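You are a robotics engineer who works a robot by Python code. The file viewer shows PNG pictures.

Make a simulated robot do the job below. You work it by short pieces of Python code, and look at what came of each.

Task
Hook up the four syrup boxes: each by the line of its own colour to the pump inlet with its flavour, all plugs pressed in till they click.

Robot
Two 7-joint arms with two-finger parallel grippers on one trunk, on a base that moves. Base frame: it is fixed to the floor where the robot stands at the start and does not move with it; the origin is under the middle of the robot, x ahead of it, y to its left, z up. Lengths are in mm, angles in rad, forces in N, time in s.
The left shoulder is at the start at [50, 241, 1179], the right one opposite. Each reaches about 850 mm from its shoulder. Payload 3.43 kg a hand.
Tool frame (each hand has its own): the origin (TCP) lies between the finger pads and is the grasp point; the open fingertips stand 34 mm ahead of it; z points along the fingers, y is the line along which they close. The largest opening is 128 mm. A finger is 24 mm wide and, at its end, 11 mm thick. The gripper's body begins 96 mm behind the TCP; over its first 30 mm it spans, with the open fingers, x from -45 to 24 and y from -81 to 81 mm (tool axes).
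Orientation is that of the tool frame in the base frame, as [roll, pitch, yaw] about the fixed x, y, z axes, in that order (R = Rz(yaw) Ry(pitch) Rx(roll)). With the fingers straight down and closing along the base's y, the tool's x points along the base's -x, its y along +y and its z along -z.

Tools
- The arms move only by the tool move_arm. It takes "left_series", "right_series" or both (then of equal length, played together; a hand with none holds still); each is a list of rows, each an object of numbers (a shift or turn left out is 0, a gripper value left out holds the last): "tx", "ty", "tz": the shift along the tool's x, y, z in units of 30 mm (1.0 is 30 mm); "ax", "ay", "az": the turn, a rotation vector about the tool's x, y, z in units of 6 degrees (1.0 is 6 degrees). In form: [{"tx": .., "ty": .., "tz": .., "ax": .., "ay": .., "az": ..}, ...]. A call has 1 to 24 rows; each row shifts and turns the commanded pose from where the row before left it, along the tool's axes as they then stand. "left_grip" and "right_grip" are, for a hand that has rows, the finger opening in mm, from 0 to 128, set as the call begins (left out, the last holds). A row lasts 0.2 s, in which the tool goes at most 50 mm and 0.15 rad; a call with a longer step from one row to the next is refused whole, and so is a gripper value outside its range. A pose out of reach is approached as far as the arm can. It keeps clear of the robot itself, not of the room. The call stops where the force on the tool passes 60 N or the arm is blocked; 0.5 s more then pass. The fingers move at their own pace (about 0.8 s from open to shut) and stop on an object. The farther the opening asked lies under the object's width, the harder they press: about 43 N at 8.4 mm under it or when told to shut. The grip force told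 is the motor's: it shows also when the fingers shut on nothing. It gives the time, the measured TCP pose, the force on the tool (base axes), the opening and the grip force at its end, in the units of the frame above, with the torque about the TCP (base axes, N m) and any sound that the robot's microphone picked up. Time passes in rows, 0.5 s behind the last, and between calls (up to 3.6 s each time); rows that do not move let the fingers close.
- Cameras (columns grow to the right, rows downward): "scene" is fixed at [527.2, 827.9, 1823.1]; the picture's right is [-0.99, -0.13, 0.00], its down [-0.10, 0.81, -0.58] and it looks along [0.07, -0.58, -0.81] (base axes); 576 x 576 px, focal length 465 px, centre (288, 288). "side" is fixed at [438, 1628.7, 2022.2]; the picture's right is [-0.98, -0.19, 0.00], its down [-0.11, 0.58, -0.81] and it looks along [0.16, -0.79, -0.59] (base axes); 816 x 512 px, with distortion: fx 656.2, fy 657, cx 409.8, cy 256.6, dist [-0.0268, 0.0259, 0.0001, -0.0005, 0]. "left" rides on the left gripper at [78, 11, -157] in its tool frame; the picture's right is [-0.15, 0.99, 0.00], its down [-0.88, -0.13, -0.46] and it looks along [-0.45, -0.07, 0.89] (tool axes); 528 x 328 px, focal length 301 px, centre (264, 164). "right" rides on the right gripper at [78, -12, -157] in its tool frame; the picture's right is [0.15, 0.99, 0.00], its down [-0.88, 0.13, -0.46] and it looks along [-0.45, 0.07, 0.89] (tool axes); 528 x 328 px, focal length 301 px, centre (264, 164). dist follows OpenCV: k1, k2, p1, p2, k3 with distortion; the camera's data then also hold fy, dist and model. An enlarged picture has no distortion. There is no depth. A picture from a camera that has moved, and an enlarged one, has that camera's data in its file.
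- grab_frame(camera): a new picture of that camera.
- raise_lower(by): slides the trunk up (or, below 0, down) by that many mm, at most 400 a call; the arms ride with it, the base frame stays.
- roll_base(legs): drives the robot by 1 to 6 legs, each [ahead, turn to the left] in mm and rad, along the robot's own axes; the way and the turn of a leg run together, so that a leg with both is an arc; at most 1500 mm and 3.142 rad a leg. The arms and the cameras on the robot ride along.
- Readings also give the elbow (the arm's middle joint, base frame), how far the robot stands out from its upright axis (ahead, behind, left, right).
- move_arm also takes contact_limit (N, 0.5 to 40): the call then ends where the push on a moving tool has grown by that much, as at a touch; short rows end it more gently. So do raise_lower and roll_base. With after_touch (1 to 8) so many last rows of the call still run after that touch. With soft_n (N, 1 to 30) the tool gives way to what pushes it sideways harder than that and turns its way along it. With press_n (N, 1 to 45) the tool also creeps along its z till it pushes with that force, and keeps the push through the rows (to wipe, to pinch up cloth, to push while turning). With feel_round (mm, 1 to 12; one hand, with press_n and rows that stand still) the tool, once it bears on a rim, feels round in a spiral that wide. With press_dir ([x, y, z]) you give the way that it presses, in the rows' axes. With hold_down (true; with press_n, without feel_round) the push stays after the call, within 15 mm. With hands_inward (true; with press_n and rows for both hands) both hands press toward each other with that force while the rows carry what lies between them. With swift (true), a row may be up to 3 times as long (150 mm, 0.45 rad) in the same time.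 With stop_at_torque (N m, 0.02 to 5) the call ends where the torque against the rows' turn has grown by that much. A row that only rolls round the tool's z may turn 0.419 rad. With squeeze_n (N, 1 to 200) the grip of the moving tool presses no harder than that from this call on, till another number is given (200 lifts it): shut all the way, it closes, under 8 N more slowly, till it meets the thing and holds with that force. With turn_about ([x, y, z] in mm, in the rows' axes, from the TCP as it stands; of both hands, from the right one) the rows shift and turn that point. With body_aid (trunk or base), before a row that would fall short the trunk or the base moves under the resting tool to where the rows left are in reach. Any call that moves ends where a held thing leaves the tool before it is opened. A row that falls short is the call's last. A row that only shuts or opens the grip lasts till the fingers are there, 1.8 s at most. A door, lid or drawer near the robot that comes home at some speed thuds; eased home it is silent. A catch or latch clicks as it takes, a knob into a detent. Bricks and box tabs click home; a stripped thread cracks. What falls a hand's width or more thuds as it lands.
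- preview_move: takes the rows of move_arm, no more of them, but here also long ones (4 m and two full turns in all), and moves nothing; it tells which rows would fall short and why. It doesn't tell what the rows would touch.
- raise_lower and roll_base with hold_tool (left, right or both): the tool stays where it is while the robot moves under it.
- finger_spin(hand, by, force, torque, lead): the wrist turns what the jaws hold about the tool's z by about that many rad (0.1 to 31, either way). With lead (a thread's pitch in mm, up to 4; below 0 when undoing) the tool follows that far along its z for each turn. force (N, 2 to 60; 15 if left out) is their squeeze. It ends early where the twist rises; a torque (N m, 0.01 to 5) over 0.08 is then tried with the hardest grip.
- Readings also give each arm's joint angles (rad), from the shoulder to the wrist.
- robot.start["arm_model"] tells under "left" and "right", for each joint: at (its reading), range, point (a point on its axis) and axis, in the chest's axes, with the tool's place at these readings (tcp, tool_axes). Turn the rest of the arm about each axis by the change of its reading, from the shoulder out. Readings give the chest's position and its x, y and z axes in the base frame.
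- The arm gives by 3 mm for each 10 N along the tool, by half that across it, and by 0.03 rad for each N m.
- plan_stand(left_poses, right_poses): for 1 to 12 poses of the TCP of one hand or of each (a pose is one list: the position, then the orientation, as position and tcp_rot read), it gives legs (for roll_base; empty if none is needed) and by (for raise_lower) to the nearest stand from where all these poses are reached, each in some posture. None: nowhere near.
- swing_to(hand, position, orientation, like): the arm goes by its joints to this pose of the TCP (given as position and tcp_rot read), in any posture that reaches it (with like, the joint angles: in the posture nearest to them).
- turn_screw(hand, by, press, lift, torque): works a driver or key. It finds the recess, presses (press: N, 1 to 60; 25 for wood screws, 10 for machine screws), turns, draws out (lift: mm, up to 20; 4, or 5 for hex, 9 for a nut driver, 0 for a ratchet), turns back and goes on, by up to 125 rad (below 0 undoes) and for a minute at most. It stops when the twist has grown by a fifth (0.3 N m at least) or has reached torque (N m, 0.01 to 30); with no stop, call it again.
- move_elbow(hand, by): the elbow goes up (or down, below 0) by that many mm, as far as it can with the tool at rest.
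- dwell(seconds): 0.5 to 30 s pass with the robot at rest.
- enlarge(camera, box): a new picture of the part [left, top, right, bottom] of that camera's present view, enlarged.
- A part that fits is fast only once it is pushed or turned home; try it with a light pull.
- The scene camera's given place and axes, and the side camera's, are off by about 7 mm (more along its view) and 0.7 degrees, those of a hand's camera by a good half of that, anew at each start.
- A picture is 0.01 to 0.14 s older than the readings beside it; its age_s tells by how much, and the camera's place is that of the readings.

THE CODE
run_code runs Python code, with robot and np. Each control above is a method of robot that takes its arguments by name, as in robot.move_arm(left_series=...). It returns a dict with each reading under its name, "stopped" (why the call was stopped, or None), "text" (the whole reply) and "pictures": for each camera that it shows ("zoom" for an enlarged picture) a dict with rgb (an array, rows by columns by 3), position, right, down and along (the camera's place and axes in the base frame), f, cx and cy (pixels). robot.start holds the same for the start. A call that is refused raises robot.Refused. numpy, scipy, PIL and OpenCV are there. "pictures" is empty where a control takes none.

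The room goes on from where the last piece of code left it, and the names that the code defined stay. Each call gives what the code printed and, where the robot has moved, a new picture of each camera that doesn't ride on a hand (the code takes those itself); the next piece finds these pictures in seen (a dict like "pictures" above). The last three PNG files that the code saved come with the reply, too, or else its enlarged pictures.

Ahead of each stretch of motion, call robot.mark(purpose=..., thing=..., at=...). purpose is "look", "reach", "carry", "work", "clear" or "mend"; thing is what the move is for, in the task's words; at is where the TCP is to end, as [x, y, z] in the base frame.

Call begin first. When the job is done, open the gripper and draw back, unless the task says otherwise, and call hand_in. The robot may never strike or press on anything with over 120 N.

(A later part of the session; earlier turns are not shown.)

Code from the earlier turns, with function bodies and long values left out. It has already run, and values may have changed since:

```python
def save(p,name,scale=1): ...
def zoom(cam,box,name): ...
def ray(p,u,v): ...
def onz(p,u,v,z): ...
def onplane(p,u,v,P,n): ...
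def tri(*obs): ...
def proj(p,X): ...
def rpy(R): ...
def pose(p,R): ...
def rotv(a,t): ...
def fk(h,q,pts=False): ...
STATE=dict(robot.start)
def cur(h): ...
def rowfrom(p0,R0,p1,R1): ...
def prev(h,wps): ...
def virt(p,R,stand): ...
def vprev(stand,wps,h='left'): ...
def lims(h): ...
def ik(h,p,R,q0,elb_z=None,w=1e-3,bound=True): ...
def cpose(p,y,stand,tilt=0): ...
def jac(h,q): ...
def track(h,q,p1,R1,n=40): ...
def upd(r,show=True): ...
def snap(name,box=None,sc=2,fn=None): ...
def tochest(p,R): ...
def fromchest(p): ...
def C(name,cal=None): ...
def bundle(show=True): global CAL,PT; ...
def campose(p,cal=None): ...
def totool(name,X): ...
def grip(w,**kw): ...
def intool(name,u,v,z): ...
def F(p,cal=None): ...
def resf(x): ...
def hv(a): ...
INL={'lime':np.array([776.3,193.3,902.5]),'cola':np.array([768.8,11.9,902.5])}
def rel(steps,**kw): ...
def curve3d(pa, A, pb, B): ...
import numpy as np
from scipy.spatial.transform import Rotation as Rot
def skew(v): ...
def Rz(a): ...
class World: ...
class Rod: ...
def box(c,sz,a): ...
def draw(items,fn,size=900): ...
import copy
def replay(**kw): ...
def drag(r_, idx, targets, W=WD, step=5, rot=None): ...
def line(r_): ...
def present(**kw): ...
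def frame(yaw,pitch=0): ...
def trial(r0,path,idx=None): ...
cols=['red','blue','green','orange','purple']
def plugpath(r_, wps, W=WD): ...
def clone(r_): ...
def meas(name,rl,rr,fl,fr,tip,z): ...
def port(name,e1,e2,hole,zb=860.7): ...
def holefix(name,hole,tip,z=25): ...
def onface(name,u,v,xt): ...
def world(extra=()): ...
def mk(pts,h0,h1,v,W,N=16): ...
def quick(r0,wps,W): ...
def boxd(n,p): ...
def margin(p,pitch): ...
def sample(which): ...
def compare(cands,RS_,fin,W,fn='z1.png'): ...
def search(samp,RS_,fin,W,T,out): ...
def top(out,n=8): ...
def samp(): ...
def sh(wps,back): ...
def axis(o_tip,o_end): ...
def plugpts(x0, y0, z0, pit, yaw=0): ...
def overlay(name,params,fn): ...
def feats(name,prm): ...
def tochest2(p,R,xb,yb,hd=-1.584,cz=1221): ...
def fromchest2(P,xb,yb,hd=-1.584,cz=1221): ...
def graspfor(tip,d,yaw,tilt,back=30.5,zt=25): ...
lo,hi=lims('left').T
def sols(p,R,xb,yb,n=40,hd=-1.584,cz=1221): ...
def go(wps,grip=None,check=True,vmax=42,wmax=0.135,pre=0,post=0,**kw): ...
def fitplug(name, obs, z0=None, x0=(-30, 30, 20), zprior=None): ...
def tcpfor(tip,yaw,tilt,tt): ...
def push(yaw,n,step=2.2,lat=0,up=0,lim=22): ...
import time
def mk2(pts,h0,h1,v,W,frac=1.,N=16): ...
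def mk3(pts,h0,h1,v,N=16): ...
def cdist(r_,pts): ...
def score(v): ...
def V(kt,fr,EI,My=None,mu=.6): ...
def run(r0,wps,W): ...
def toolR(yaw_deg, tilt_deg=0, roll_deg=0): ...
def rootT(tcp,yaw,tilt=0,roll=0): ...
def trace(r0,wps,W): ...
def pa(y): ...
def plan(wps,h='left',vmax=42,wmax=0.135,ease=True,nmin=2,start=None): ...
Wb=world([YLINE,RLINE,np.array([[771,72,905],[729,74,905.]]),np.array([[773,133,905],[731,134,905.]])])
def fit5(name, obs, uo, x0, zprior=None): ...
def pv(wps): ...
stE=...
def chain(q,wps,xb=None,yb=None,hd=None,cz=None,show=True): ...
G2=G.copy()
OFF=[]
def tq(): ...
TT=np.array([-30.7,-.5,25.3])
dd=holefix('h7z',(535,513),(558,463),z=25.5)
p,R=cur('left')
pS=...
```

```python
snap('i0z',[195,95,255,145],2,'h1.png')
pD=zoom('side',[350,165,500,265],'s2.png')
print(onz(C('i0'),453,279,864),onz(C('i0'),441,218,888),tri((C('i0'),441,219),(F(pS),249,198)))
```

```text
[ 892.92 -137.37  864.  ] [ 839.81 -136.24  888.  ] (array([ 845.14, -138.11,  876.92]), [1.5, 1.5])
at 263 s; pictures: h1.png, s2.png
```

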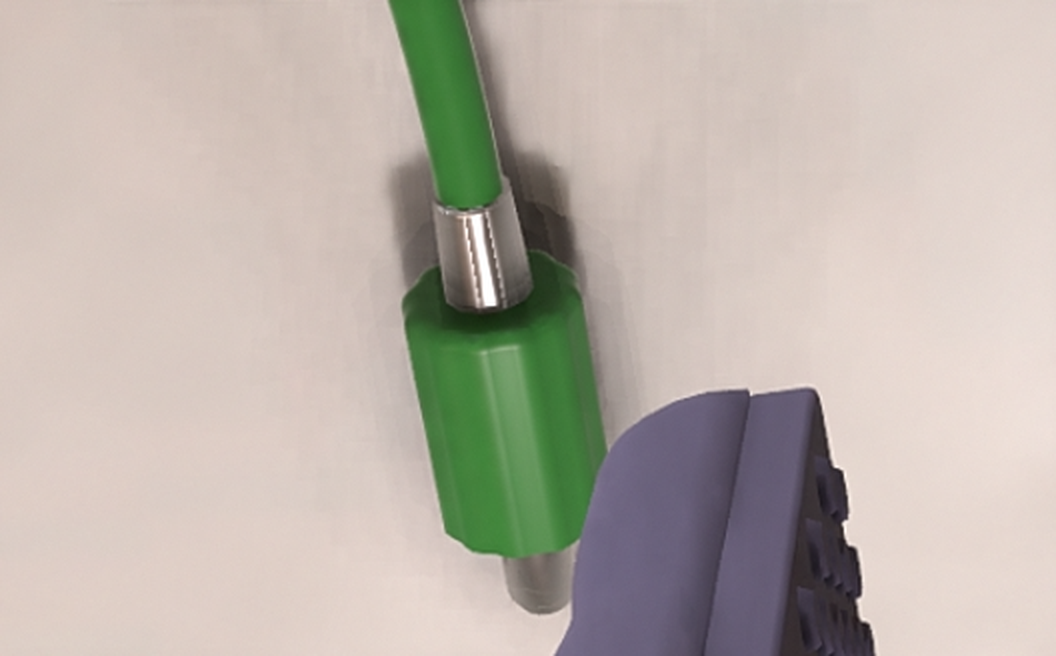

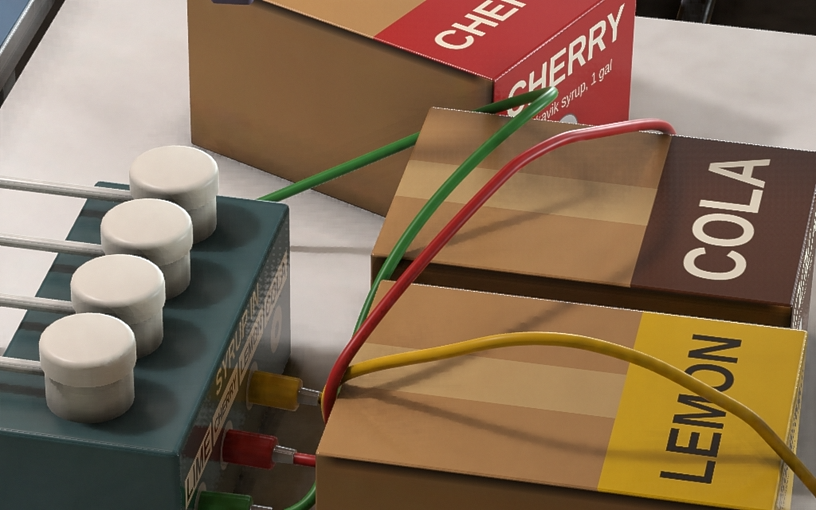

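```python
x,tip,d,yaw,pit=fit5('i0z',dict(tipend=614-4,front=557+3,reartop=345,ferbase=312,ferend=211),(542,472),(-80,-75,255,15,-5),zprior=860.4)
def carry(r0,wps,W,show=True,step=10):
    # far plug is driven by pins; wps: (ferrule-end position, yaw, pitch_up, roll)
    r_=copy.deepcopy(r0);n=r_.n-1;i0=8*n-1
    X,R,P=r_.fk(r_.Q);p0=P[i0].copy();R0=R[n].copy()
    d0=R0[:,0];y0=np.degrees(np.arctan2(d0[1],d0[0]));pt0=np.degrees(np.arcsin(d0[2]))
    def Rw(y,pt,ro): return Rot.from_euler('ZYX',[y,-pt,ro],degrees=True).as_matrix()
    Loc=Rw(y0,pt0,wps[0][3] if len(wps[0])>3 else 0).T@R0
    prev_=np.r_[p0,y0,pt0,wps[0][3] if len(wps[0])>3 else 0];out=[];mx=0
    for w_ in wps:
        nx=np.r_[w_[0],w_[1],w_[2],w_[3] if len(w_)>3 else 0];k=int(max(np.linalg.norm(nx[:3]-prev_[:3])/step,np.abs(nx[3:]-prev_[3:]).max()/5,1))+1
        for j in range(1,k+1):
            c=prev_+(nx-prev_)*j/k;Rt=Rw(*c[3:])@Loc;r_.pins=[('p',i0,c[:3]),('r',n,Rt)];r_.solve(W,r_.P(),8)
            X,R,P=r_.fk(r_.Q);Fo=2*(P[i0]-c[:3]);mx=max(mx,np.linalg.norm(Fo))
        r_.settle(W,4);X,R,P=r_.fk(r_.Q)
        M=4000*Rot.from_matrix(R[n]@Rt.T).as_rotvec();Fo=2*(P[i0]-nx[:3]);Rp=Rw(nx[3],nx[4],0)
        out.append('F%s M%s'%((Rp.T@Fo).round(1).tolist(),(Rp.T@M).round().astype(int).tolist()));prev_=nx
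    return r_,out,mx
t0=time.time();GS=[]
cand=[V(3,.75,8500,130,.7),V(8,.75,8500),V(8,.8,8500,120,.6)]
for v,off in zip(cand,(OFF[0],OFF[0],OFF[1])):
    r0=mk3(G2,85,88,v)
    r1,s=trace(r0,stE+[((848,-215,1560),74,0,-46),((861,-100,1580),78,0,-52),((770,0,1520),65,0,-48),((740,60,1330),55,0,-25),((746,190,1130),88),((746,215,1030),100),((745,215,950),100),((741,204,932),40),((742,195,929),-2.4),((757,194,929),-2.4)],Wb)
    print(s.split('|')[-2])
    r2,o,mx=carry(r1,[((830,-140,900),-2,-15),((843,-137,880),-2,-15)],Wb);r2.pins=[];r2.settle(Wb,10);print(r2.P()[-3].round(),r2.P()[66].round());GS.append(r2)
draw([(line(r_),c) for r_,c in zip(GS,cols)],'z1.png');print(time.time()-t0)
```

```text
[-83.41 -73.67 255.36  15.5   -5.12] [ 2.1 -3.7 -4.5  1.6  4.2  0.  -0.   0.3]
tip [ 893.17 -137.79  866.14] yaw -0.6 pitch(up+) -15.9
 [898, -204, 875] y-31 p-28 
[948. -32. 873.] [ 675.  -85. 1036.]
 [864, -341, 987] y-61 p-12 
[981. -75. 873.] [ 707.  -87. 1047.]
 [878, -158, 879] y-28 p-41 
[935. -31. 874.] [ 669.  -79. 1051.]
24.455251455307007
at 263 s; pictures: z1.png
```

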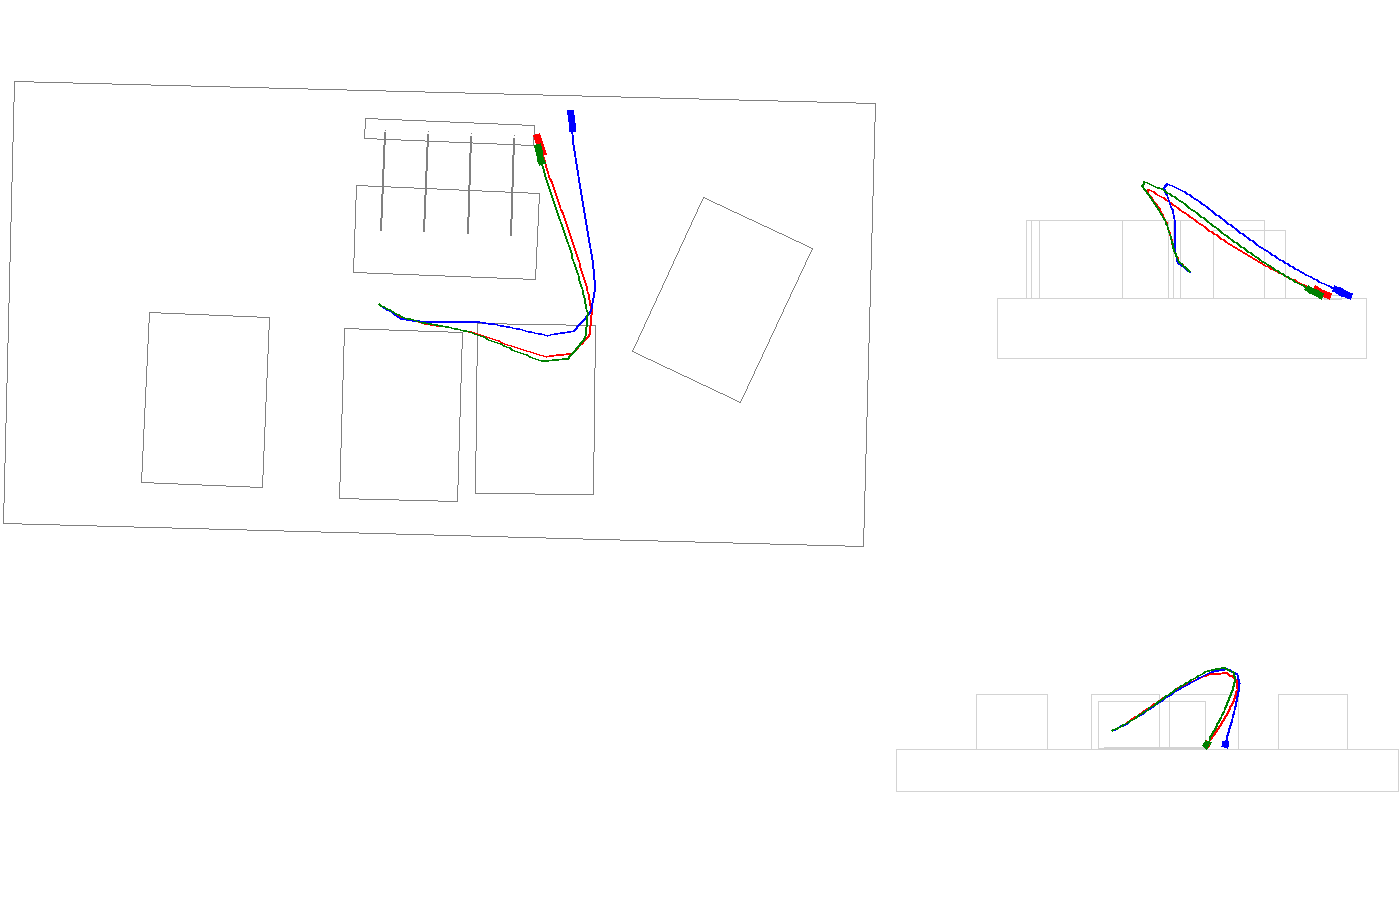

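```python
t0=time.time();items=[]
def route(hs,ro=(0,)*8):
    P=[(843,-137,880),(830,-130,1100),(740,100,1320),(600,330,1270),(440,430,1110),(410,440,960),(424,440,905),(440,440,905)]
    return [(p,h_,pt,r_) for p,h_,pt,r_ in zip(P,hs,(-15,-5,15,15,10,0,0,0),ro)]
for nm,rt,c in [('keep',route([-2]*8),'red'),('CW',route([-2,-30,-140,-250,-320,-355,-362,-362]),'blue'),
                ('keep roll+',route([-2]*8,(-20,0,20,30,30,35,35,35)),'green'),('keep roll-',route([-2]*8,(20,0,-20,-30,-30,-35,-35,-35)),'orange')]:
    for r0 in GS:
        r1,o,mx=carry(r0,rt,Wb);print(nm,o[3],o[4],o[6],o[7],round(mx,1));items.append((line(r1),c))
draw(items,'z1.png');print(time.time()-t0)
```

```text
keep F[0.6, -0.8, -0.6] M[-73, -125, 59] F[0.9, -0.9, 0.1] M[-90, -156, 13] F[2.0, -3.9, 3.7] M[-156, -148, -27] F[-8.3, -1.9, 2.5] M[-131, -168, -106] 8.9
keep F[-0.5, -1.3, -0.8] M[-92, -158, 83] F[1.5, -2.2, -0.2] M[-187, -173, -179] F[0.8, -0.2, 0.0] M[9, 120, 117] F[-7.5, -0.6, -0.0] M[4, 119, 95] 13.0
keep F[0.8, -0.9, -0.6] M[-69, -106, 81] F[0.5, -0.5, 0.3] M[-66, -150, -29] F[-0.3, -1.0, 1.7] M[-119, -135, -55] F[-8.7, -0.4, 1.2] M[-110, -135, -100] 8.9
CW F[0.1, 0.1, 0.2] M[6, 5, 27] F[0.0, -0.4, -0.1] M[30, 42, 93] F[2.3, -2.6, 2.1] M[-42, 82, 136] F[-7.1, -2.0, 1.4] M[-39, 62, 80] 7.6
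CW F[-0.0, 0.0, 0.1] M[-1, -2, 35] F[0.0, -0.5, -0.3] M[76, 72, 85] F[1.8, -1.5, 1.2] M[-34, 123, 193] F[-7.0, -1.5, 1.0] M[-34, 115, 158] 7.3
CW F[-0.0, 0.0, 0.1] M[-3, -1, 28] F[0.1, -0.2, -0.1] M[37, 69, 83] F[0.8, -0.5, 0.5] M[-35, 88, 105] F[-7.6, -0.6, 0.4] M[-34, 84, 73] 7.6
keep roll+ F[0.6, -0.7, -0.6] M[-73, -131, 42] F[1.2, -1.5, -0.1] M[-99, -173, -27] F[0.0, -1.2, 3.1] M[-66, -174, -33] F[-9.1, 0.1, 0.9] M[-47, -210, -89] 9.3
keep roll+ F[1.0, -1.2, -1.2] M[-110, -167, 42] F[1.2, -2.1, -0.6] M[-140, -45, -255] F[3.0, -2.3, 31.8] M[678, -488, -163] F[-8.5, -2.5, 23.7] M[732, -502, -169] 32.0
keep roll+ F[0.2, -1.5, -1.2] M[-99, -128, 60] F[-0.1, -0.8, -0.3] M[-51, -135, -36] F[-0.6, -0.4, 1.8] M[-39, -165, -37] F[-9.1, 0.4, 0.3] M[-29, -170, -56] 9.2
keep roll- F[0.6, -0.7, -0.5] M[-60, -107, 84] F[1.0, -1.0, 0.1] M[-91, -143, 59] F[4.2, -6.7, 5.7] M[-238, -152, 41] F[-7.0, -4.2, 4.1] M[-182, -190, -61] 11.8
keep roll- F[0.8, -0.7, -0.2] M[-91, -125, 86] F[1.2, -1.6, 0.3] M[-154, -204, -24] F[-2.5, -2.3, 8.6] M[-113, -583, -213] F[-11.5, -1.9, 8.0] M[-139, -612, -246] 13.9
keep roll- F[0.7, -0.8, -0.4] M[-60, -88, 93] F[0.2, -1.1, 0.1] M[-93, -158, -12] F[3.8, -7.2, 6.2] M[-274, -172, -32] F[-7.2, -4.1, 4.0] M[-198, -182, -92] 13.3
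69.992116689682
at 263 s; pictures: z1.png
```

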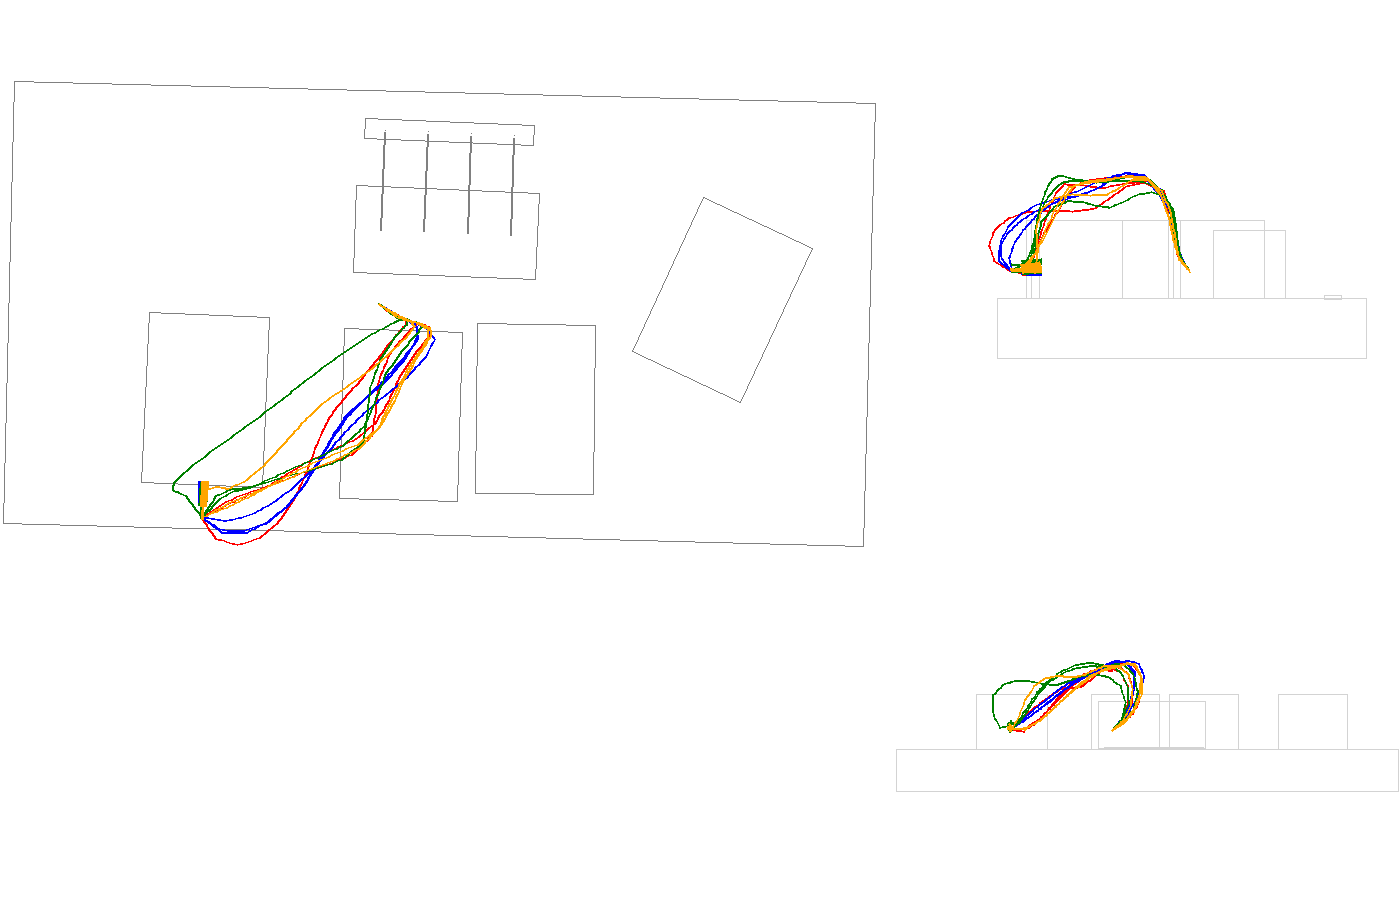

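```python
b=STATE['robot x, y, heading'];cz=STATE['chest position'][2]
qc=np.array(STATE['left_joint angles'])
def swingpath(qa,qb,n=21,show=False):
    Xs=[];low=1e9
    for t in np.linspace(0,1,n):
        X,RR,P,A=fk('left',qa+(qb-qa)*t,True);Rw=Rot.from_euler('z',b[2]).as_matrix()@RR;Xw=fromchest2(X,b[0],b[1],b[2],cz);Xs.append(Xw)
        pts=Xw+np.array([[0,0,34],[-45,81,-96],[-45,-81,-96],[24,81,-96],[24,-81,-96],[105,11,-150]])@Rw.T;low=min(low,pts[:,2].min())
        if show: print('  %.2f'%t,Xw.round(),Rw[:,2],fromchest2(P[3],b[0],b[1],b[2],cz).round())
    Xs=np.array(Xs);u=Xs[-1]-Xs[0];tt=np.clip((Xs-Xs[0])@u/(u@u+1e-9),0,1)
    return np.linalg.norm(Xs-Xs[0]-tt[:,None]*u,axis=1).max().round(),(min(Xs[0,2],Xs[-1,2])-Xs[:,2].min()).round(),round(low)
Pg,Rg=graspfor(tip,d,-0.6,-15,zt=25);print(Pg)
for tl,P_ in((-15,Pg),(-15,Pg+[25,0,130]),(0,np.array([860,-137,1080.]))):
    for q0 in([2.1,.33,1.43,1.65,1.07,1.5,2.79],[2.4,.4,1.2,1.65,.7,1.3,2.9],[1.7,.4,1.7,1.65,1.4,1.6,2.7]):
        q,e,el=ik('left',*tochest2(P_,toolR(-.6,tl),b[0],b[1],b[2],cz),np.array(q0),w=1.)
        print(P_.round(),q,round(e,2),fromchest2(el,b[0],b[1],b[2],cz).round(),swingpath(qc,q))
swingpath(qc,q,11,True)
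```

```text
[ 870.31 -137.54  898.65]
[ 870. -138.  899.] [1.41 0.73 1.82 0.93 1.57 1.63 3.  ] 7.63 [ 629. -144. 1184.] (np.float64(317.0), np.float64(0.0), 866)
[ 870. -138.  899.] [1.41 0.73 1.82 0.93 1.57 1.63 3.  ] 7.63 [ 629. -144. 1184.] (np.float64(317.0), np.float64(0.0), 866)
[ 870. -138.  899.] [1.41 0.73 1.82 0.93 1.57 1.63 3.  ] 7.63 [ 629. -144. 1184.] (np.float64(317.0), np.float64(0.0), 866)
[ 895. -138. 1029.] [1.63 0.78 1.48 0.87 1.57 1.86 3.  ] 14.86 [ 641. -134. 1238.] (np.float64(361.0), np.float64(0.0), 995)
[ 895. -138. 1029.] [1.63 0.78 1.48 0.87 1.57 1.86 3.  ] 14.86 [ 641. -134. 1238.] (np.float64(361.0), np.float64(0.0), 995)
[ 895. -138. 1029.] [1.63 0.78 1.48 0.87 1.57 1.86 3.  ] 14.86 [ 641. -134. 1238.] (np.float64(361.0), np.float64(0.0), 995)
[ 860. -137. 1080.] [2.   0.45 1.58 1.32 1.15 1.48 2.94] 0.0 [ 562. -175. 1336.] (np.float64(322.0), np.float64(0.0), 1046)
[ 860. -137. 1080.] [2.13 0.46 1.68 1.32 0.98 1.37 3.  ] 0.01 [ 564. -159. 1365.] (np.float64(311.0), np.float64(0.0), 1046)
[ 860. -137. 1080.] [1.82 0.46 1.45 1.32 1.35 1.63 2.89] 0.0 [ 565. -189. 1294.] (np.float64(335.0), np.float64(0.0), 1046)
  0.00 [ 807.  -66. 1122.] [-0.  0. -1.] [ 528. -176. 1372.]
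  0.10 [ 911. -105. 1142.] [ 0.41 -0.13 -0.9 ] [ 532. -178. 1364.]
  0.20 [ 995. -123. 1200.] [ 0.74 -0.18 -0.65] [ 536. -181. 1356.]
  0.30 [1046. -109. 1271.] [ 0.94 -0.09 -0.33] [ 539. -183. 1349.]
  0.40 [1063.  -66. 1325.] [ 0.99  0.13 -0.08] [ 543. -185. 1341.]
  0.50 [1052.   -9. 1342.] [0.92 0.4  0.  ] [ 547. -186. 1333.]
  0.60 [1023.   38. 1314.] [ 0.77  0.63 -0.1 ] [ 550. -187. 1325.]
  0.70 [ 985.   54. 1249.] [ 0.59  0.72 -0.35] [ 554. -188. 1317.]
  0.80 [ 946.   25. 1171.] [ 0.4   0.63 -0.66] [ 558. -189. 1309.]
  0.90 [ 905.  -44. 1108.] [ 0.21  0.36 -0.91] [ 561. -189. 1302.]
  1.00 [ 860. -137. 1080.] [ 0. -0. -1.] [ 565. -189. 1294.]
at 263 s; pictures: none, as the robot has not moved
```

```python
t0=time.time();items=[]
for nm,hh,xx,c in [('-170',-170,790,'red'),('-210',-210,760,'blue')]:
    rt=[((843,-137,880),-2,-15),((830,-130,1080),-30,-5),((xx,-140,1210),hh,10),((xx,170,1210),hh,10),((xx,480,1210),hh,10),((620,460,1150),-265,10),((440,420,1080),-330,5),((410,438,960),-355,0),((424,440,905),-362,0)]
    for r0 in GS:
        r1,o,mx=carry(r0,rt[:4],Wb);items.append((line(r1),'orange'))
        r1,o2,mx2=carry(r1,[((xx,170,1210),hh%360-360*(hh%360>180),10)]+[(p,h_+360*(hh<-180),pt) for p,h_,pt in rt[4:]],Wb);print(nm,o[2],o[3],o2[1],o2[3],o2[-1],round(max(mx,mx2),1));items.append((line(r1),c))
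draw(items,'z1.png');print(time.time()-t0)
```

```text
-170 F[0.1, 0.6, 0.1] M[-14, -58, 59] F[-0.1, 0.2, 0.6] M[5, -71, -2] F[0.3, 0.2, -0.2] M[20, -71, -61] F[0.1, 0.5, 0.2] M[-55, 8, 102] F[0.4, 0.1, -0.1] M[-25, 91, 107] 1.9
-170 F[0.1, 0.7, 0.1] M[-22, -57, 54] F[0.0, -0.1, 0.1] M[-76, -1, -23] F[0.4, 0.5, -0.2] M[42, -101, -53] F[-0.0, 0.3, -0.1] M[14, 54, 66] F[1.1, -0.7, 0.6] M[-31, 100, 164] 1.8
-170 F[0.1, 0.6, 0.1] M[-16, -63, 61] F[-0.1, 0.3, 0.8] M[-16, -54, -8] F[0.4, 0.5, -0.3] M[63, -82, -49] F[2.1, -1.3, -0.6] M[-15, -26, 177] F[-0.5, 0.6, 1.8] M[-221, -89, 26] 5.1
-210 F[-0.1, 0.2, 0.3] M[-24, -64, 38] F[-0.2, -0.1, 0.3] M[-57, -5, -3] F[0.1, 0.2, -0.1] M[28, -34, -38] F[0.1, 0.5, 0.2] M[-52, 21, 98] F[0.6, -0.1, 0.1] M[-31, 90, 117] 2.1
-210 F[0.1, 0.1, 0.2] M[-31, -62, 39] F[-0.1, -0.1, 0.2] M[-92, 8, 5] F[-0.0, 0.6, -0.2] M[72, -50, -39] F[-0.0, 0.3, -0.2] M[16, 57, 66] F[1.1, -0.7, 0.6] M[-29, 102, 160] 2.0
-210 F[-0.0, 0.3, 0.2] M[-18, -69, 45] F[-0.1, -0.1, 0.8] M[-42, -6, -12] F[-0.1, 0.6, -0.2] M[68, -38, -48] F[2.8, -1.9, -1.2] M[36, -4, 195] F[0.6, -0.3, 3.1] M[-238, -91, 70] 10.2
52.32248258590698
at 263 s; pictures: z1.png
```

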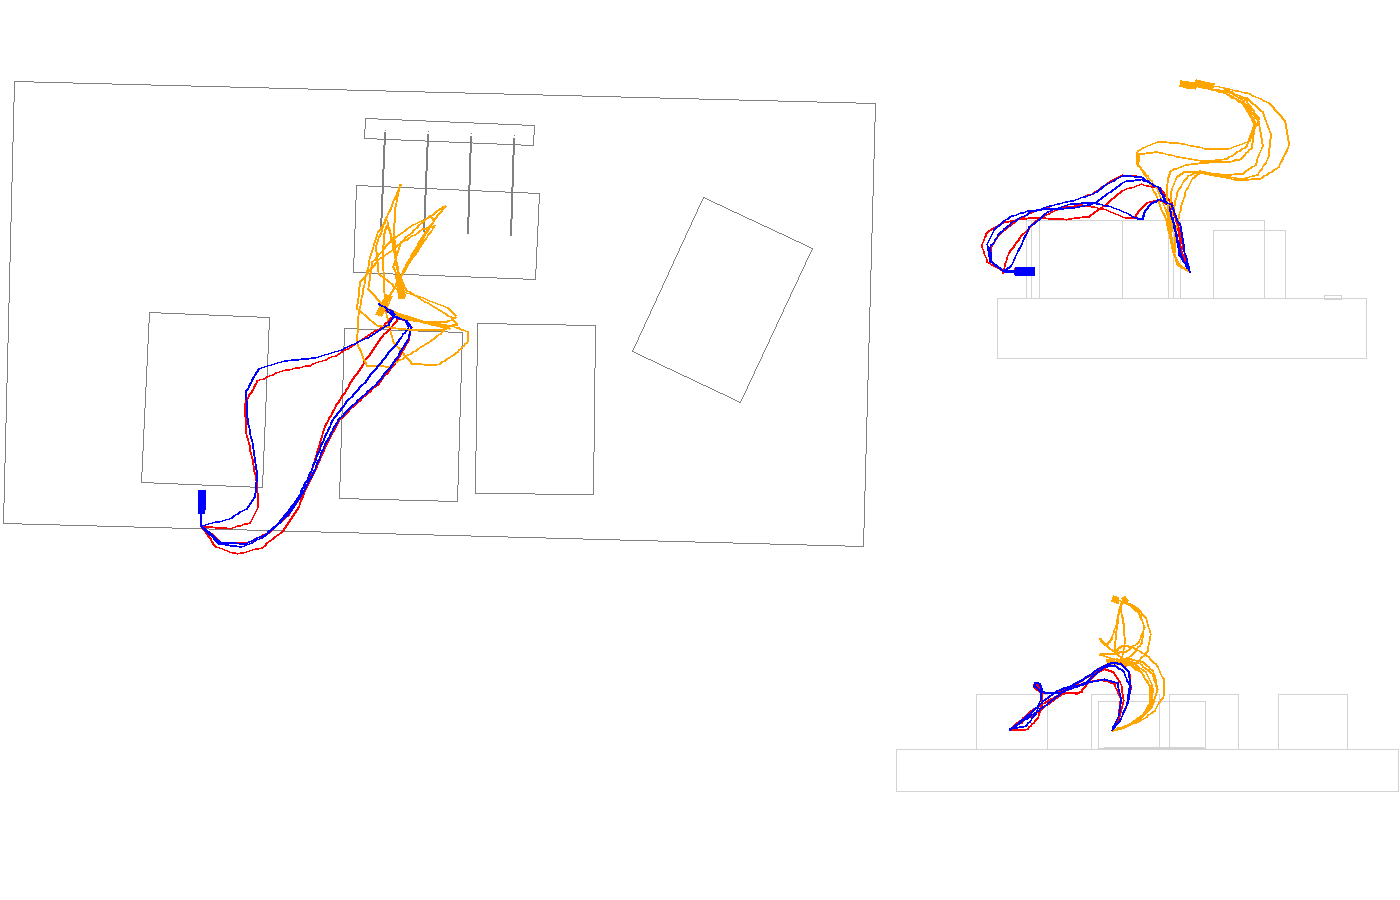

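```python
from scipy.optimize import minimize
Pa=np.array([850,-137,1060.]);Ra=toolR(-10,-4)
qe,e,el=ik('left',*tochest2(Pa,Ra,b[0],b[1],b[2],cz),np.array([2.05,.45,1.6,1.35,1.1,1.45,2.75]),w=1.);print(qe,e)
def plen(qa,qb,n=9):
    X=np.array([fk('left',qa+(qb-qa)*t)[0] for t in np.linspace(0,1,n)]);return np.linalg.norm(np.diff(X,axis=0),axis=1).sum(),X[:,2].min()+cz
def cost(qm):
    a,z1=plen(qc,qm);c,z2=plen(qm,qe)
    return a+c+60*(np.abs(qm-qc).max()+np.abs(qm-qe).max())+40*(np.linalg.norm((qm-qc)[:4])+np.linalg.norm((qm-qe)[:4]))+20*max(0,1110-z1)+20*max(0,1058-z2)
s=minimize(cost,(qc+qe)/2,method='Powell',bounds=list(zip(lo+.15,hi-.15)),options=dict(maxfev=2500));qm=s.x;print(qm,s.fun,cost((qc+qe)/2))
print(swingpath(qc,qm,6,True),swingpath(qm,qe,6,True),swingpath(qc,qe))
Pg,Rg=graspfor(tip,d,-6,-8,zt=25)
q1,_=chain(qe,[(Pg+[8,0,50],-6,-8),(Pg,-6,-8),((850,-135,1000),-15,-4),((815,-130,1120),-70,0),((770,-135,1235),-165,8)])
q2,_=chain(q1,[((770,-135+630,1235),-165,8),((700,490,1210),-215,8),((600,460,1170),-265,8),((470,430,1110),-325,8),((432,440,985),-355,8),((440,440,929),-362,8)],yb=747,xb=160)
```

```text
[2.01 0.48 1.65 1.3  1.1  1.48 2.8 ] 0.0010733593868544318
[ 2.41 -0.1   2.16  2.11 -0.77  0.2   1.34] 788.1051368532783 1040.0196942288771
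  0.00 [ 807.  -66. 1122.] [-0.  0. -1.] [ 528. -176. 1372.]
  0.20 [ 851. -137. 1109.] [ 0.28 -0.2  -0.94] [ 503. -176. 1390.]
  0.40 [ 877. -187. 1119.] [ 0.52 -0.3  -0.8 ] [ 477. -172. 1407.]
  0.60 [ 882. -204. 1131.] [ 0.69 -0.26 -0.67] [ 450. -166. 1422.]
  0.80 [ 862. -188. 1132.] [ 0.79 -0.1  -0.61] [ 422. -157. 1436.]
  1.00 [ 811. -149. 1118.] [ 0.77  0.14 -0.62] [ 394. -146. 1448.]
  0.00 [ 811. -149. 1118.] [ 0.77  0.14 -0.62] [ 394. -146. 1448.]
  0.20 [ 841.  -88. 1121.] [ 0.67  0.41 -0.62] [ 431. -162. 1431.]
  0.40 [ 841.  -51. 1104.] [ 0.45  0.54 -0.71] [ 468. -173. 1410.]
  0.60 [ 834.  -51. 1079.] [ 0.21  0.5  -0.84] [ 503. -178. 1386.]
  0.80 [ 837.  -85. 1061.] [ 0.04  0.29 -0.96] [ 538. -178. 1360.]
  1.00 [ 850. -137. 1060.] [-0.07  0.01 -1.  ] [ 570. -172. 1334.]
(np.float64(91.0), np.float64(8.0), 1077) (np.float64(93.0), np.float64(0.0), 1026) (np.float64(316.0), np.float64(0.0), 1026)
   [ 875. -138.  949.] (-6, -8) q [1.78 0.68 1.89 1.07 1.17 1.4  2.94] m 0.07 err 0.0 elb [ 619. -154. 1266.] min z 1265
   [ 867. -138.  899.] (-6, -8) q [1.68 0.69 2.   1.08 1.21 1.32 2.93] m 0.07 err 0.0 elb [ 620. -156. 1241.] min z 1241
   [ 850 -135 1000] (-15, -4) q [1.92 0.51 1.77 1.33 1.14 1.36 2.7 ] m 0.09 err 0.0 elb [ 577. -176. 1310.] min z 1243
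   [ 815 -130 1120] (-70, 0) q [2.24 0.3  1.64 1.5  0.9  1.37 1.77] m 0.34 err 0.0 elb [ 519. -159. 1403.] min z 1312
   [ 770 -135 1235] (-165, 8) q [2.69 0.27 1.8  1.33 0.45 1.58 0.44] m 0.28 err 0.0 elb [ 508.  -64. 1486.] min z 1406
   [ 770  495 1235] (-165, 8) q [2.68 0.28 1.8  1.31 0.44 1.58 0.45] m 0.28 err 0.0 elb [ 508.  567. 1484.] min z 1483
   [ 700  490 1210] (-215, 8) q [ 2.81  0.13  2.04  1.6   0.22  1.42 -0.2 ] m 0.16 err 0.0 elb [ 459.  591. 1510.] min z 1484
   [ 600  460 1170] (-265, 8) q [ 2.94 -0.03  2.41  1.92  0.08  1.2  -0.67] m 0.03 err 0.0 elb [ 407.  621. 1525.] min z 1510
   [ 470  430 1110] (-325, 8) q [ 3.02 -0.07  2.96  2.19 -0.05  0.9  -1.11] m -0.39 err 0.0 elb [ 384.  641. 1529.] min z 1524
   [432 440 985] (-355, 8) q [ 2.71 -0.07  3.13  2.39 -0.21  0.34 -1.28] m -0.56 err 0.0 elb [ 381.  551. 1496.] min z 1496
   [440 440 929] (-362, 8) q [ 2.49 -0.09  3.08  2.38 -0.27  0.11 -1.33] m -0.56 err 0.0 elb [ 375.  495. 1457.] min z 1456
at 263 s; pictures: none, as the robot has not moved
```

```python
def poseof(q):
    X,RR=fk('left',q);return fromchest2(X,b[0],b[1],b[2],cz),Rot.from_euler('z',b[2]).as_matrix()@RR
def ikw(P,R,q0,w=1.):
    q,e,el=ik('left',*tochest2(P,R,b[0],b[1],b[2],cz),np.array(q0,float),w=w);return q,round(e,2),fromchest2(el,b[0],b[1],b[2],cz).round()
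Pg,Rg=graspfor(tip,d,-8,-8,zt=25)
c1=[((850,-135,1000),-15,-4),((815,-110,1120),-70,0),((790,-20,1220),-150,5)]
q1,_=chain(qe,[(Pg+[8,0,50],-8,-8),(Pg,-8,-8)]+c1)
qP,e,el=ikw((436,440,929),toolR(-2.4,8),[1.4,2.2,1.9,1.8,-1.6,-1.3,-2.5]);print('port',qP,e,el)
qB,_=chain(qP,[((425,438,985),5,8),((450,430,1080),25,8),((520,450,1130),60,5),((640,460,1160),100,5)])
```

```text
[ 875. -138.  949.] (-8, -8) q [1.78 0.68 1.89 1.07 1.16 1.4  2.91] m 0.10 err 0.0 elb [ 619. -154. 1266.] min z 1265
   [ 867. -138.  899.] (-8, -8) q [1.68 0.69 2.   1.08 1.2  1.31 2.9 ] m 0.10 err 0.0 elb [ 620. -157. 1241.] min z 1241
   [ 850 -135 1000] (-15, -4) q [1.92 0.51 1.77 1.33 1.14 1.36 2.7 ] m 0.11 err 0.0 elb [ 577. -176. 1310.] min z 1243
   [ 815 -110 1120] (-70, 0) q [2.26 0.31 1.61 1.55 0.89 1.36 1.72] m 0.34 err 0.0 elb [ 522. -154. 1407.] min z 1313
   [ 790  -20 1220] (-150, 5) q [2.79 0.27 1.56 1.52 0.4  1.44 0.42] m 0.18 err 0.0 elb [ 511.  -31. 1499.] min z 1411
port [ 1.4   2.24  1.98  1.94 -1.5  -1.4  -2.65] 0.0 [ 638.  275. 1250.]
   [425 438 985] (5, 8) q [ 1.3   2.23  1.92  1.99 -1.59 -1.5  -2.54] m 0.33 err 0.0 elb [ 638.  271. 1273.] min z 1250
   [ 450  430 1080] (25, 8) q [ 1.11  2.12  1.81  2.02 -1.73 -1.68 -2.11] m 0.33 err 0.0 elb [ 659.  234. 1299.] min z 1273
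   [ 520  450 1130] (60, 5) q [ 1.06  1.98  1.75  1.83 -1.76 -1.77 -1.2 ] m 0.24 err 0.0 elb [ 682.  197. 1291.] min z 1290
   [ 640  460 1160] (100, 5) q [ 1.03  1.87  1.71  1.51 -1.7  -1.87 -0.08] m 0.14 err 0.0 elb [ 696.  167. 1279.] min z 1278
at 263 s; pictures: none, as the robot has not moved
```

```python
import time, inspect
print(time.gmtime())
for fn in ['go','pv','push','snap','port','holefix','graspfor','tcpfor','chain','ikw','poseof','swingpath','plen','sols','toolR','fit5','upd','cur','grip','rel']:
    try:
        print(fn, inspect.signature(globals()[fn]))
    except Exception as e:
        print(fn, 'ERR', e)
print(cur())
print(STATE.keys())
```

```text
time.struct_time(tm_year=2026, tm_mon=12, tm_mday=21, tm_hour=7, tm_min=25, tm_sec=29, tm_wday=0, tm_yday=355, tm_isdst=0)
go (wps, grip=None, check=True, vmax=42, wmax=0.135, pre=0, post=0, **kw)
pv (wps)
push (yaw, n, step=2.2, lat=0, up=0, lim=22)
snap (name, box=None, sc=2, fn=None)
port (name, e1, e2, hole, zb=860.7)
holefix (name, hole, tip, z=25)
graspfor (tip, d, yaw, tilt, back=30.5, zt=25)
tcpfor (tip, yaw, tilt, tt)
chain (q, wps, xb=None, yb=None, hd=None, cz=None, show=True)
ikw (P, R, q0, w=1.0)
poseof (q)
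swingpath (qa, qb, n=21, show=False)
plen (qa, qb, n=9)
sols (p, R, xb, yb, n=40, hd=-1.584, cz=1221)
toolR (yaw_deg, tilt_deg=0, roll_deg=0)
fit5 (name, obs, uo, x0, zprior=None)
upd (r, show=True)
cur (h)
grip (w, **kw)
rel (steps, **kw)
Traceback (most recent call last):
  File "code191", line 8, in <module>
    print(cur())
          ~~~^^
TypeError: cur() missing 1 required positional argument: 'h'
at 263 s; pictures: none, as the robot has not moved
```

```python
print(cur('left'))
print(STATE.keys())
from PIL import Image
for nm in ['scene','side','left']:
    r=robot.grab_frame(camera=nm)
    p=r['pictures'][nm]
    im=Image.fromarray(p['rgb'])
    im=im.resize((im.width*2,im.height*2),Image.LANCZOS)
    im.save(f'now_{nm}.png')
```

```text
(array([ 806.6,  -69.7, 1122.8]), array([[-1.  , -0.08, -0.01],
       [-0.08,  1.  , -0.  ],
       [ 0.01,  0.  , -1.  ]]))
dict_keys(['stopped', 'text', 'time', 'left_position', 'left_tcp_rot', 'left_ft_force', 'left_wrist_torque', 'left_gripper_width', 'left_gripper_force', 'left_joint angles', 'left_elbow', 'right_position', 'right_tcp_rot', 'right_ft_force', 'right_wrist_torque', 'right_gripper_width', 'right_gripper_force', 'right_joint angles', 'right_elbow', 'trunk travel left (down, up)', 'robot x, y, heading', 'stands out', 'chest position', 'chest axes', 'pictures', 'arm_model', "left joints allow a turn about the tool's z of", 'left_mean force', 'right_mean force', 'heard', 'stopped in row 7 (left hand)', 'stopped in row 8 (left hand)', 'stops so far', 'stopped in leg 1', 'stopped in row 10 (left hand)', 'stopped in row 11 (left hand)', 'stopped in row 14 (left hand)', 'cut short', 'left hand out of reach, approached as far as the arm can'])
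at 263 s; pictures: now_scene.png, now_side.png, now_left.png
```

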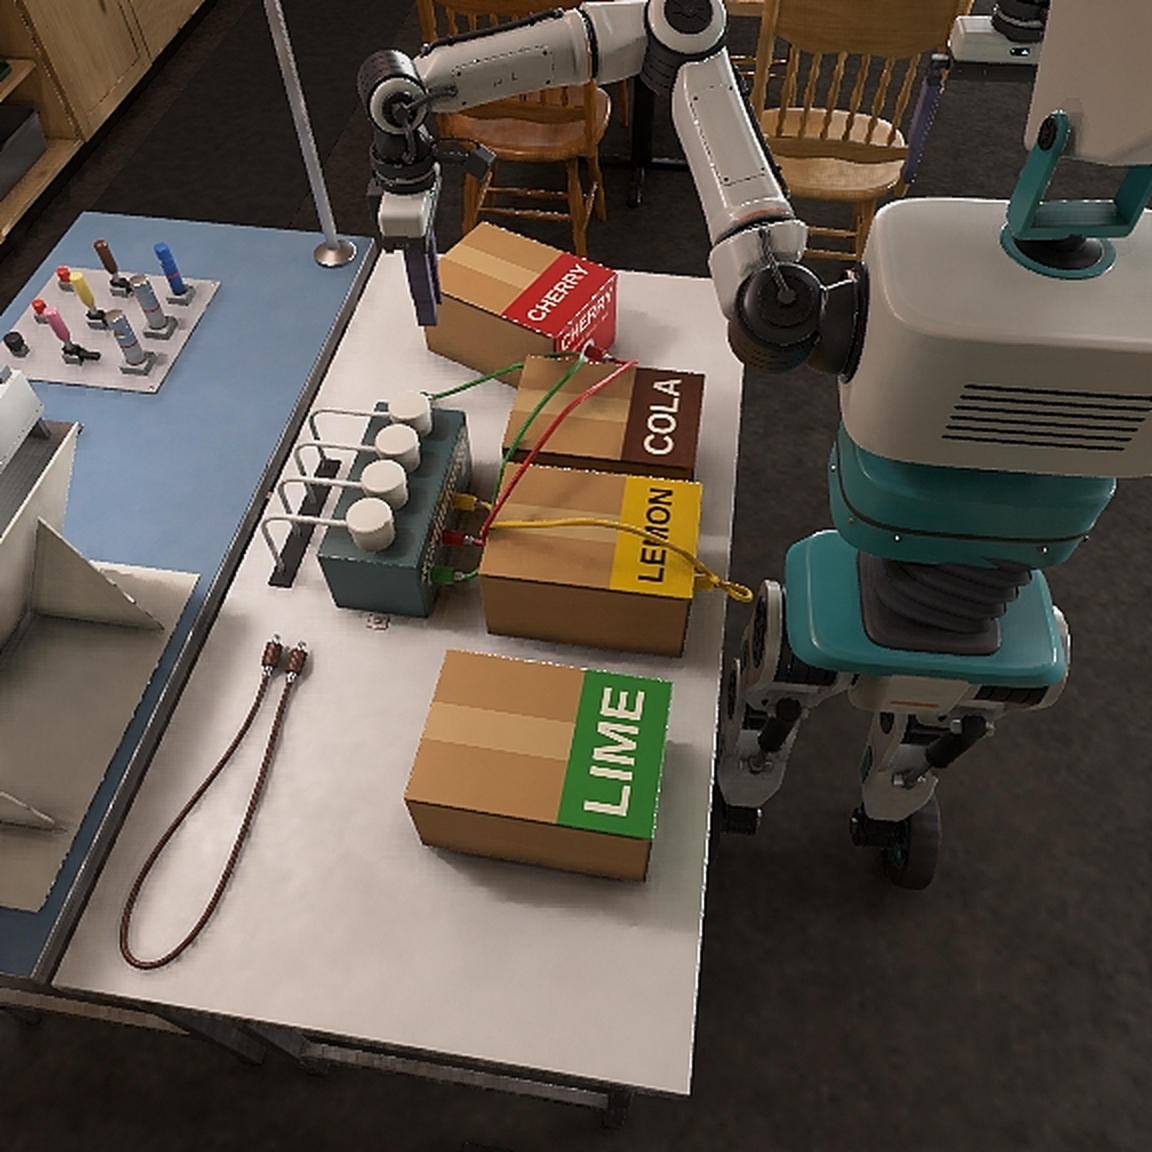

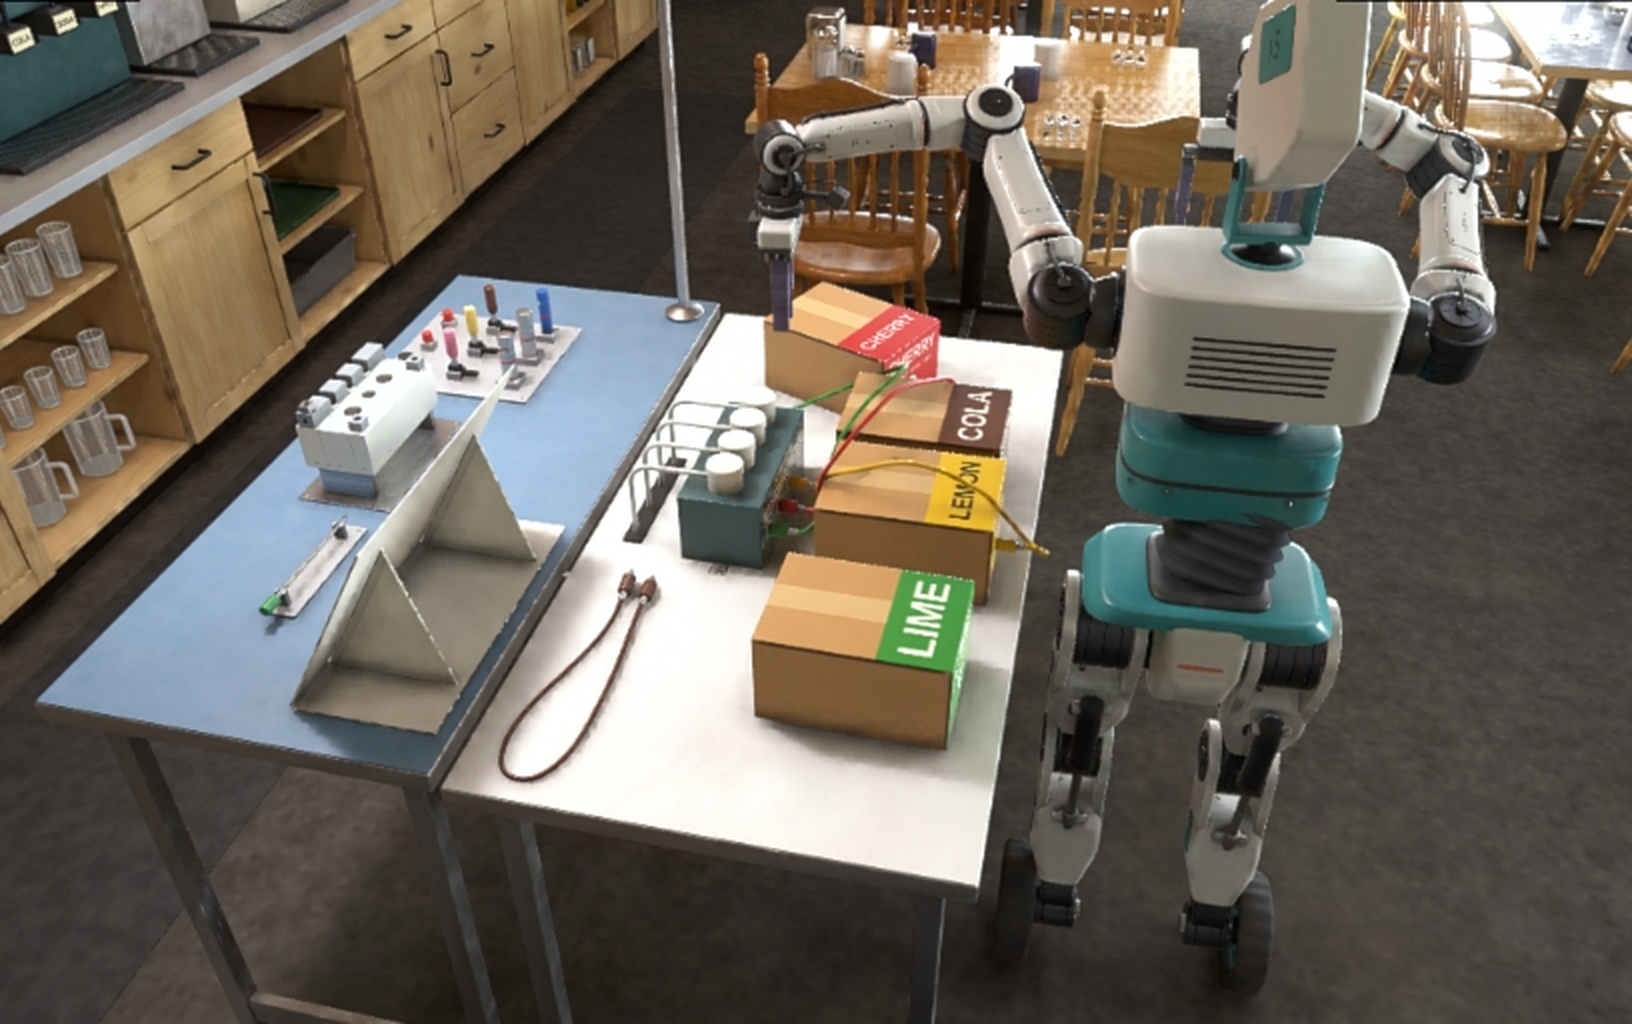

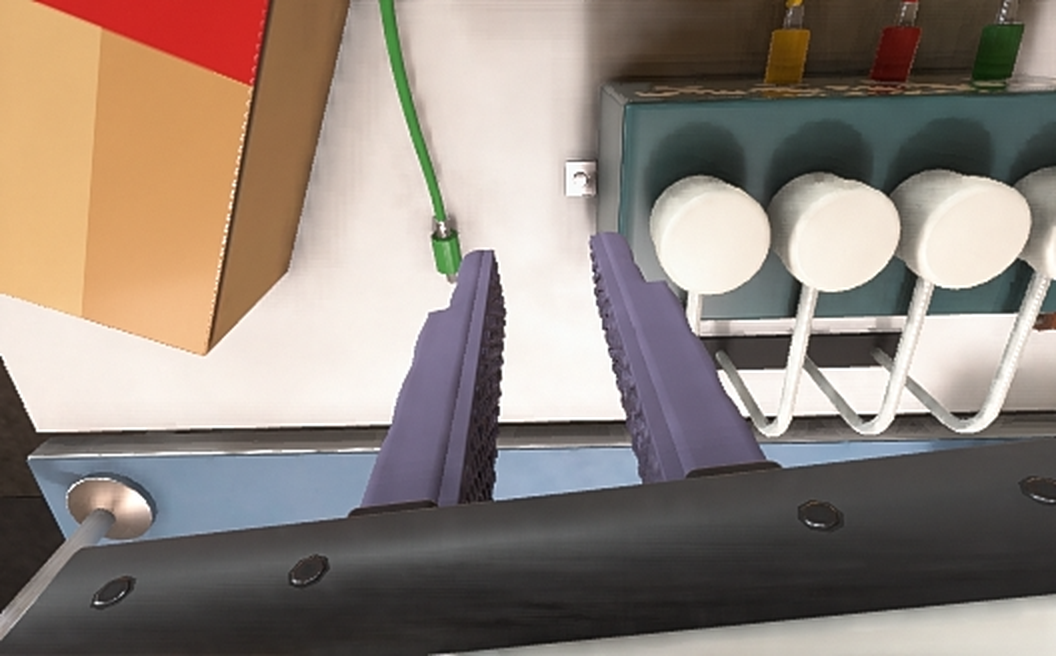

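```python
print(b,cz)
q0=np.array(STATE['left_joint angles']);print(q0)
print(qm,qe,Pa)
print(poseof(qm)); print(poseof(qe))
print(swingpath(q0,qm,11,True))
print(swingpath(qm,qe,11,True))
for j in robot.start['arm_model']['left']['joints'] if isinstance(robot.start['arm_model']['left'],dict) and 'joints' in robot.start['arm_model']['left'] else []:
    print(j)
print(robot.start['arm_model']['left'].keys() if isinstance(robot.start['arm_model']['left'],dict) else type(robot.start['arm_model']['left']))
```

```text
[165.3, 117.0, -1.563] 1223.9
[ 2.1   0.33  1.43  1.65 -2.07 -1.5  -0.35]
[ 2.41 -0.1   2.16  2.11 -0.77  0.2   1.34] [2.01 0.48 1.65 1.3  1.1  1.48 2.8 ] [ 850. -137. 1060.]
(array([ 811.04, -148.64, 1117.66]), array([[ 0.62, -0.13,  0.77],
       [-0.36, -0.92,  0.14],
       [ 0.7 , -0.36, -0.62]]))
(array([ 850., -137., 1060.]), array([[-0.98,  0.17, -0.07],
       [ 0.17,  0.98,  0.01],
       [ 0.07, -0.  , -1.  ]]))
  0.00 [ 807.  -66. 1122.] [-0.  0. -1.] [ 528. -176. 1372.]
  0.10 [ 831. -103. 1112.] [ 0.14 -0.11 -0.98] [ 516. -176. 1381.]
  0.20 [ 851. -137. 1109.] [ 0.28 -0.2  -0.94] [ 503. -176. 1390.]
  0.30 [ 866. -166. 1112.] [ 0.4  -0.27 -0.88] [ 490. -174. 1398.]
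  0.40 [ 877. -187. 1119.] [ 0.52 -0.3  -0.8 ] [ 477. -172. 1407.]
  0.50 [ 882. -200. 1126.] [ 0.61 -0.3  -0.73] [ 463. -170. 1415.]
  0.60 [ 882. -204. 1131.] [ 0.69 -0.26 -0.67] [ 450. -166. 1422.]
  0.70 [ 875. -200. 1134.] [ 0.75 -0.2  -0.63] [ 436. -162. 1429.]
  0.80 [ 862. -188. 1132.] [ 0.79 -0.1  -0.61] [ 422. -157. 1436.]
  0.90 [ 840. -171. 1126.] [ 0.8   0.01 -0.61] [ 408. -152. 1442.]
  1.00 [ 811. -149. 1118.] [ 0.77  0.14 -0.62] [ 394. -146. 1448.]
(np.float64(91.0), np.float64(8.0), 1077)
  0.00 [ 811. -149. 1118.] [ 0.77  0.14 -0.62] [ 394. -146. 1448.]
  0.10 [ 831. -117. 1122.] [ 0.74  0.28 -0.61] [ 412. -154. 1440.]
  0.20 [ 841.  -88. 1121.] [ 0.67  0.41 -0.62] [ 431. -162. 1431.]
  0.30 [ 843.  -65. 1114.] [ 0.57  0.5  -0.66] [ 449. -168. 1421.]
  0.40 [ 841.  -51. 1104.] [ 0.45  0.54 -0.71] [ 468. -173. 1410.]
  0.50 [ 837.  -46. 1092.] [ 0.33  0.54 -0.77] [ 486. -176. 1398.]
  0.60 [ 834.  -51. 1079.] [ 0.21  0.5  -0.84] [ 503. -178. 1386.]
  0.70 [ 834.  -65. 1068.] [ 0.11  0.41 -0.91] [ 521. -179. 1373.]
  0.80 [ 837.  -85. 1061.] [ 0.04  0.29 -0.96] [ 538. -178. 1360.]
  0.90 [ 843. -110. 1058.] [-0.02  0.16 -0.99] [ 554. -175. 1347.]
  1.00 [ 850. -137. 1060.] [-0.07  0.01 -1.  ] [ 570. -172. 1334.]
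(np.float64(95.0), np.float64(2.0), 1024)
dict_keys(['at', 'range', 'point', 'axis', 'slides', 'tcp', 'tool_axes'])
at 263 s; pictures: none, as the robot has not moved
```

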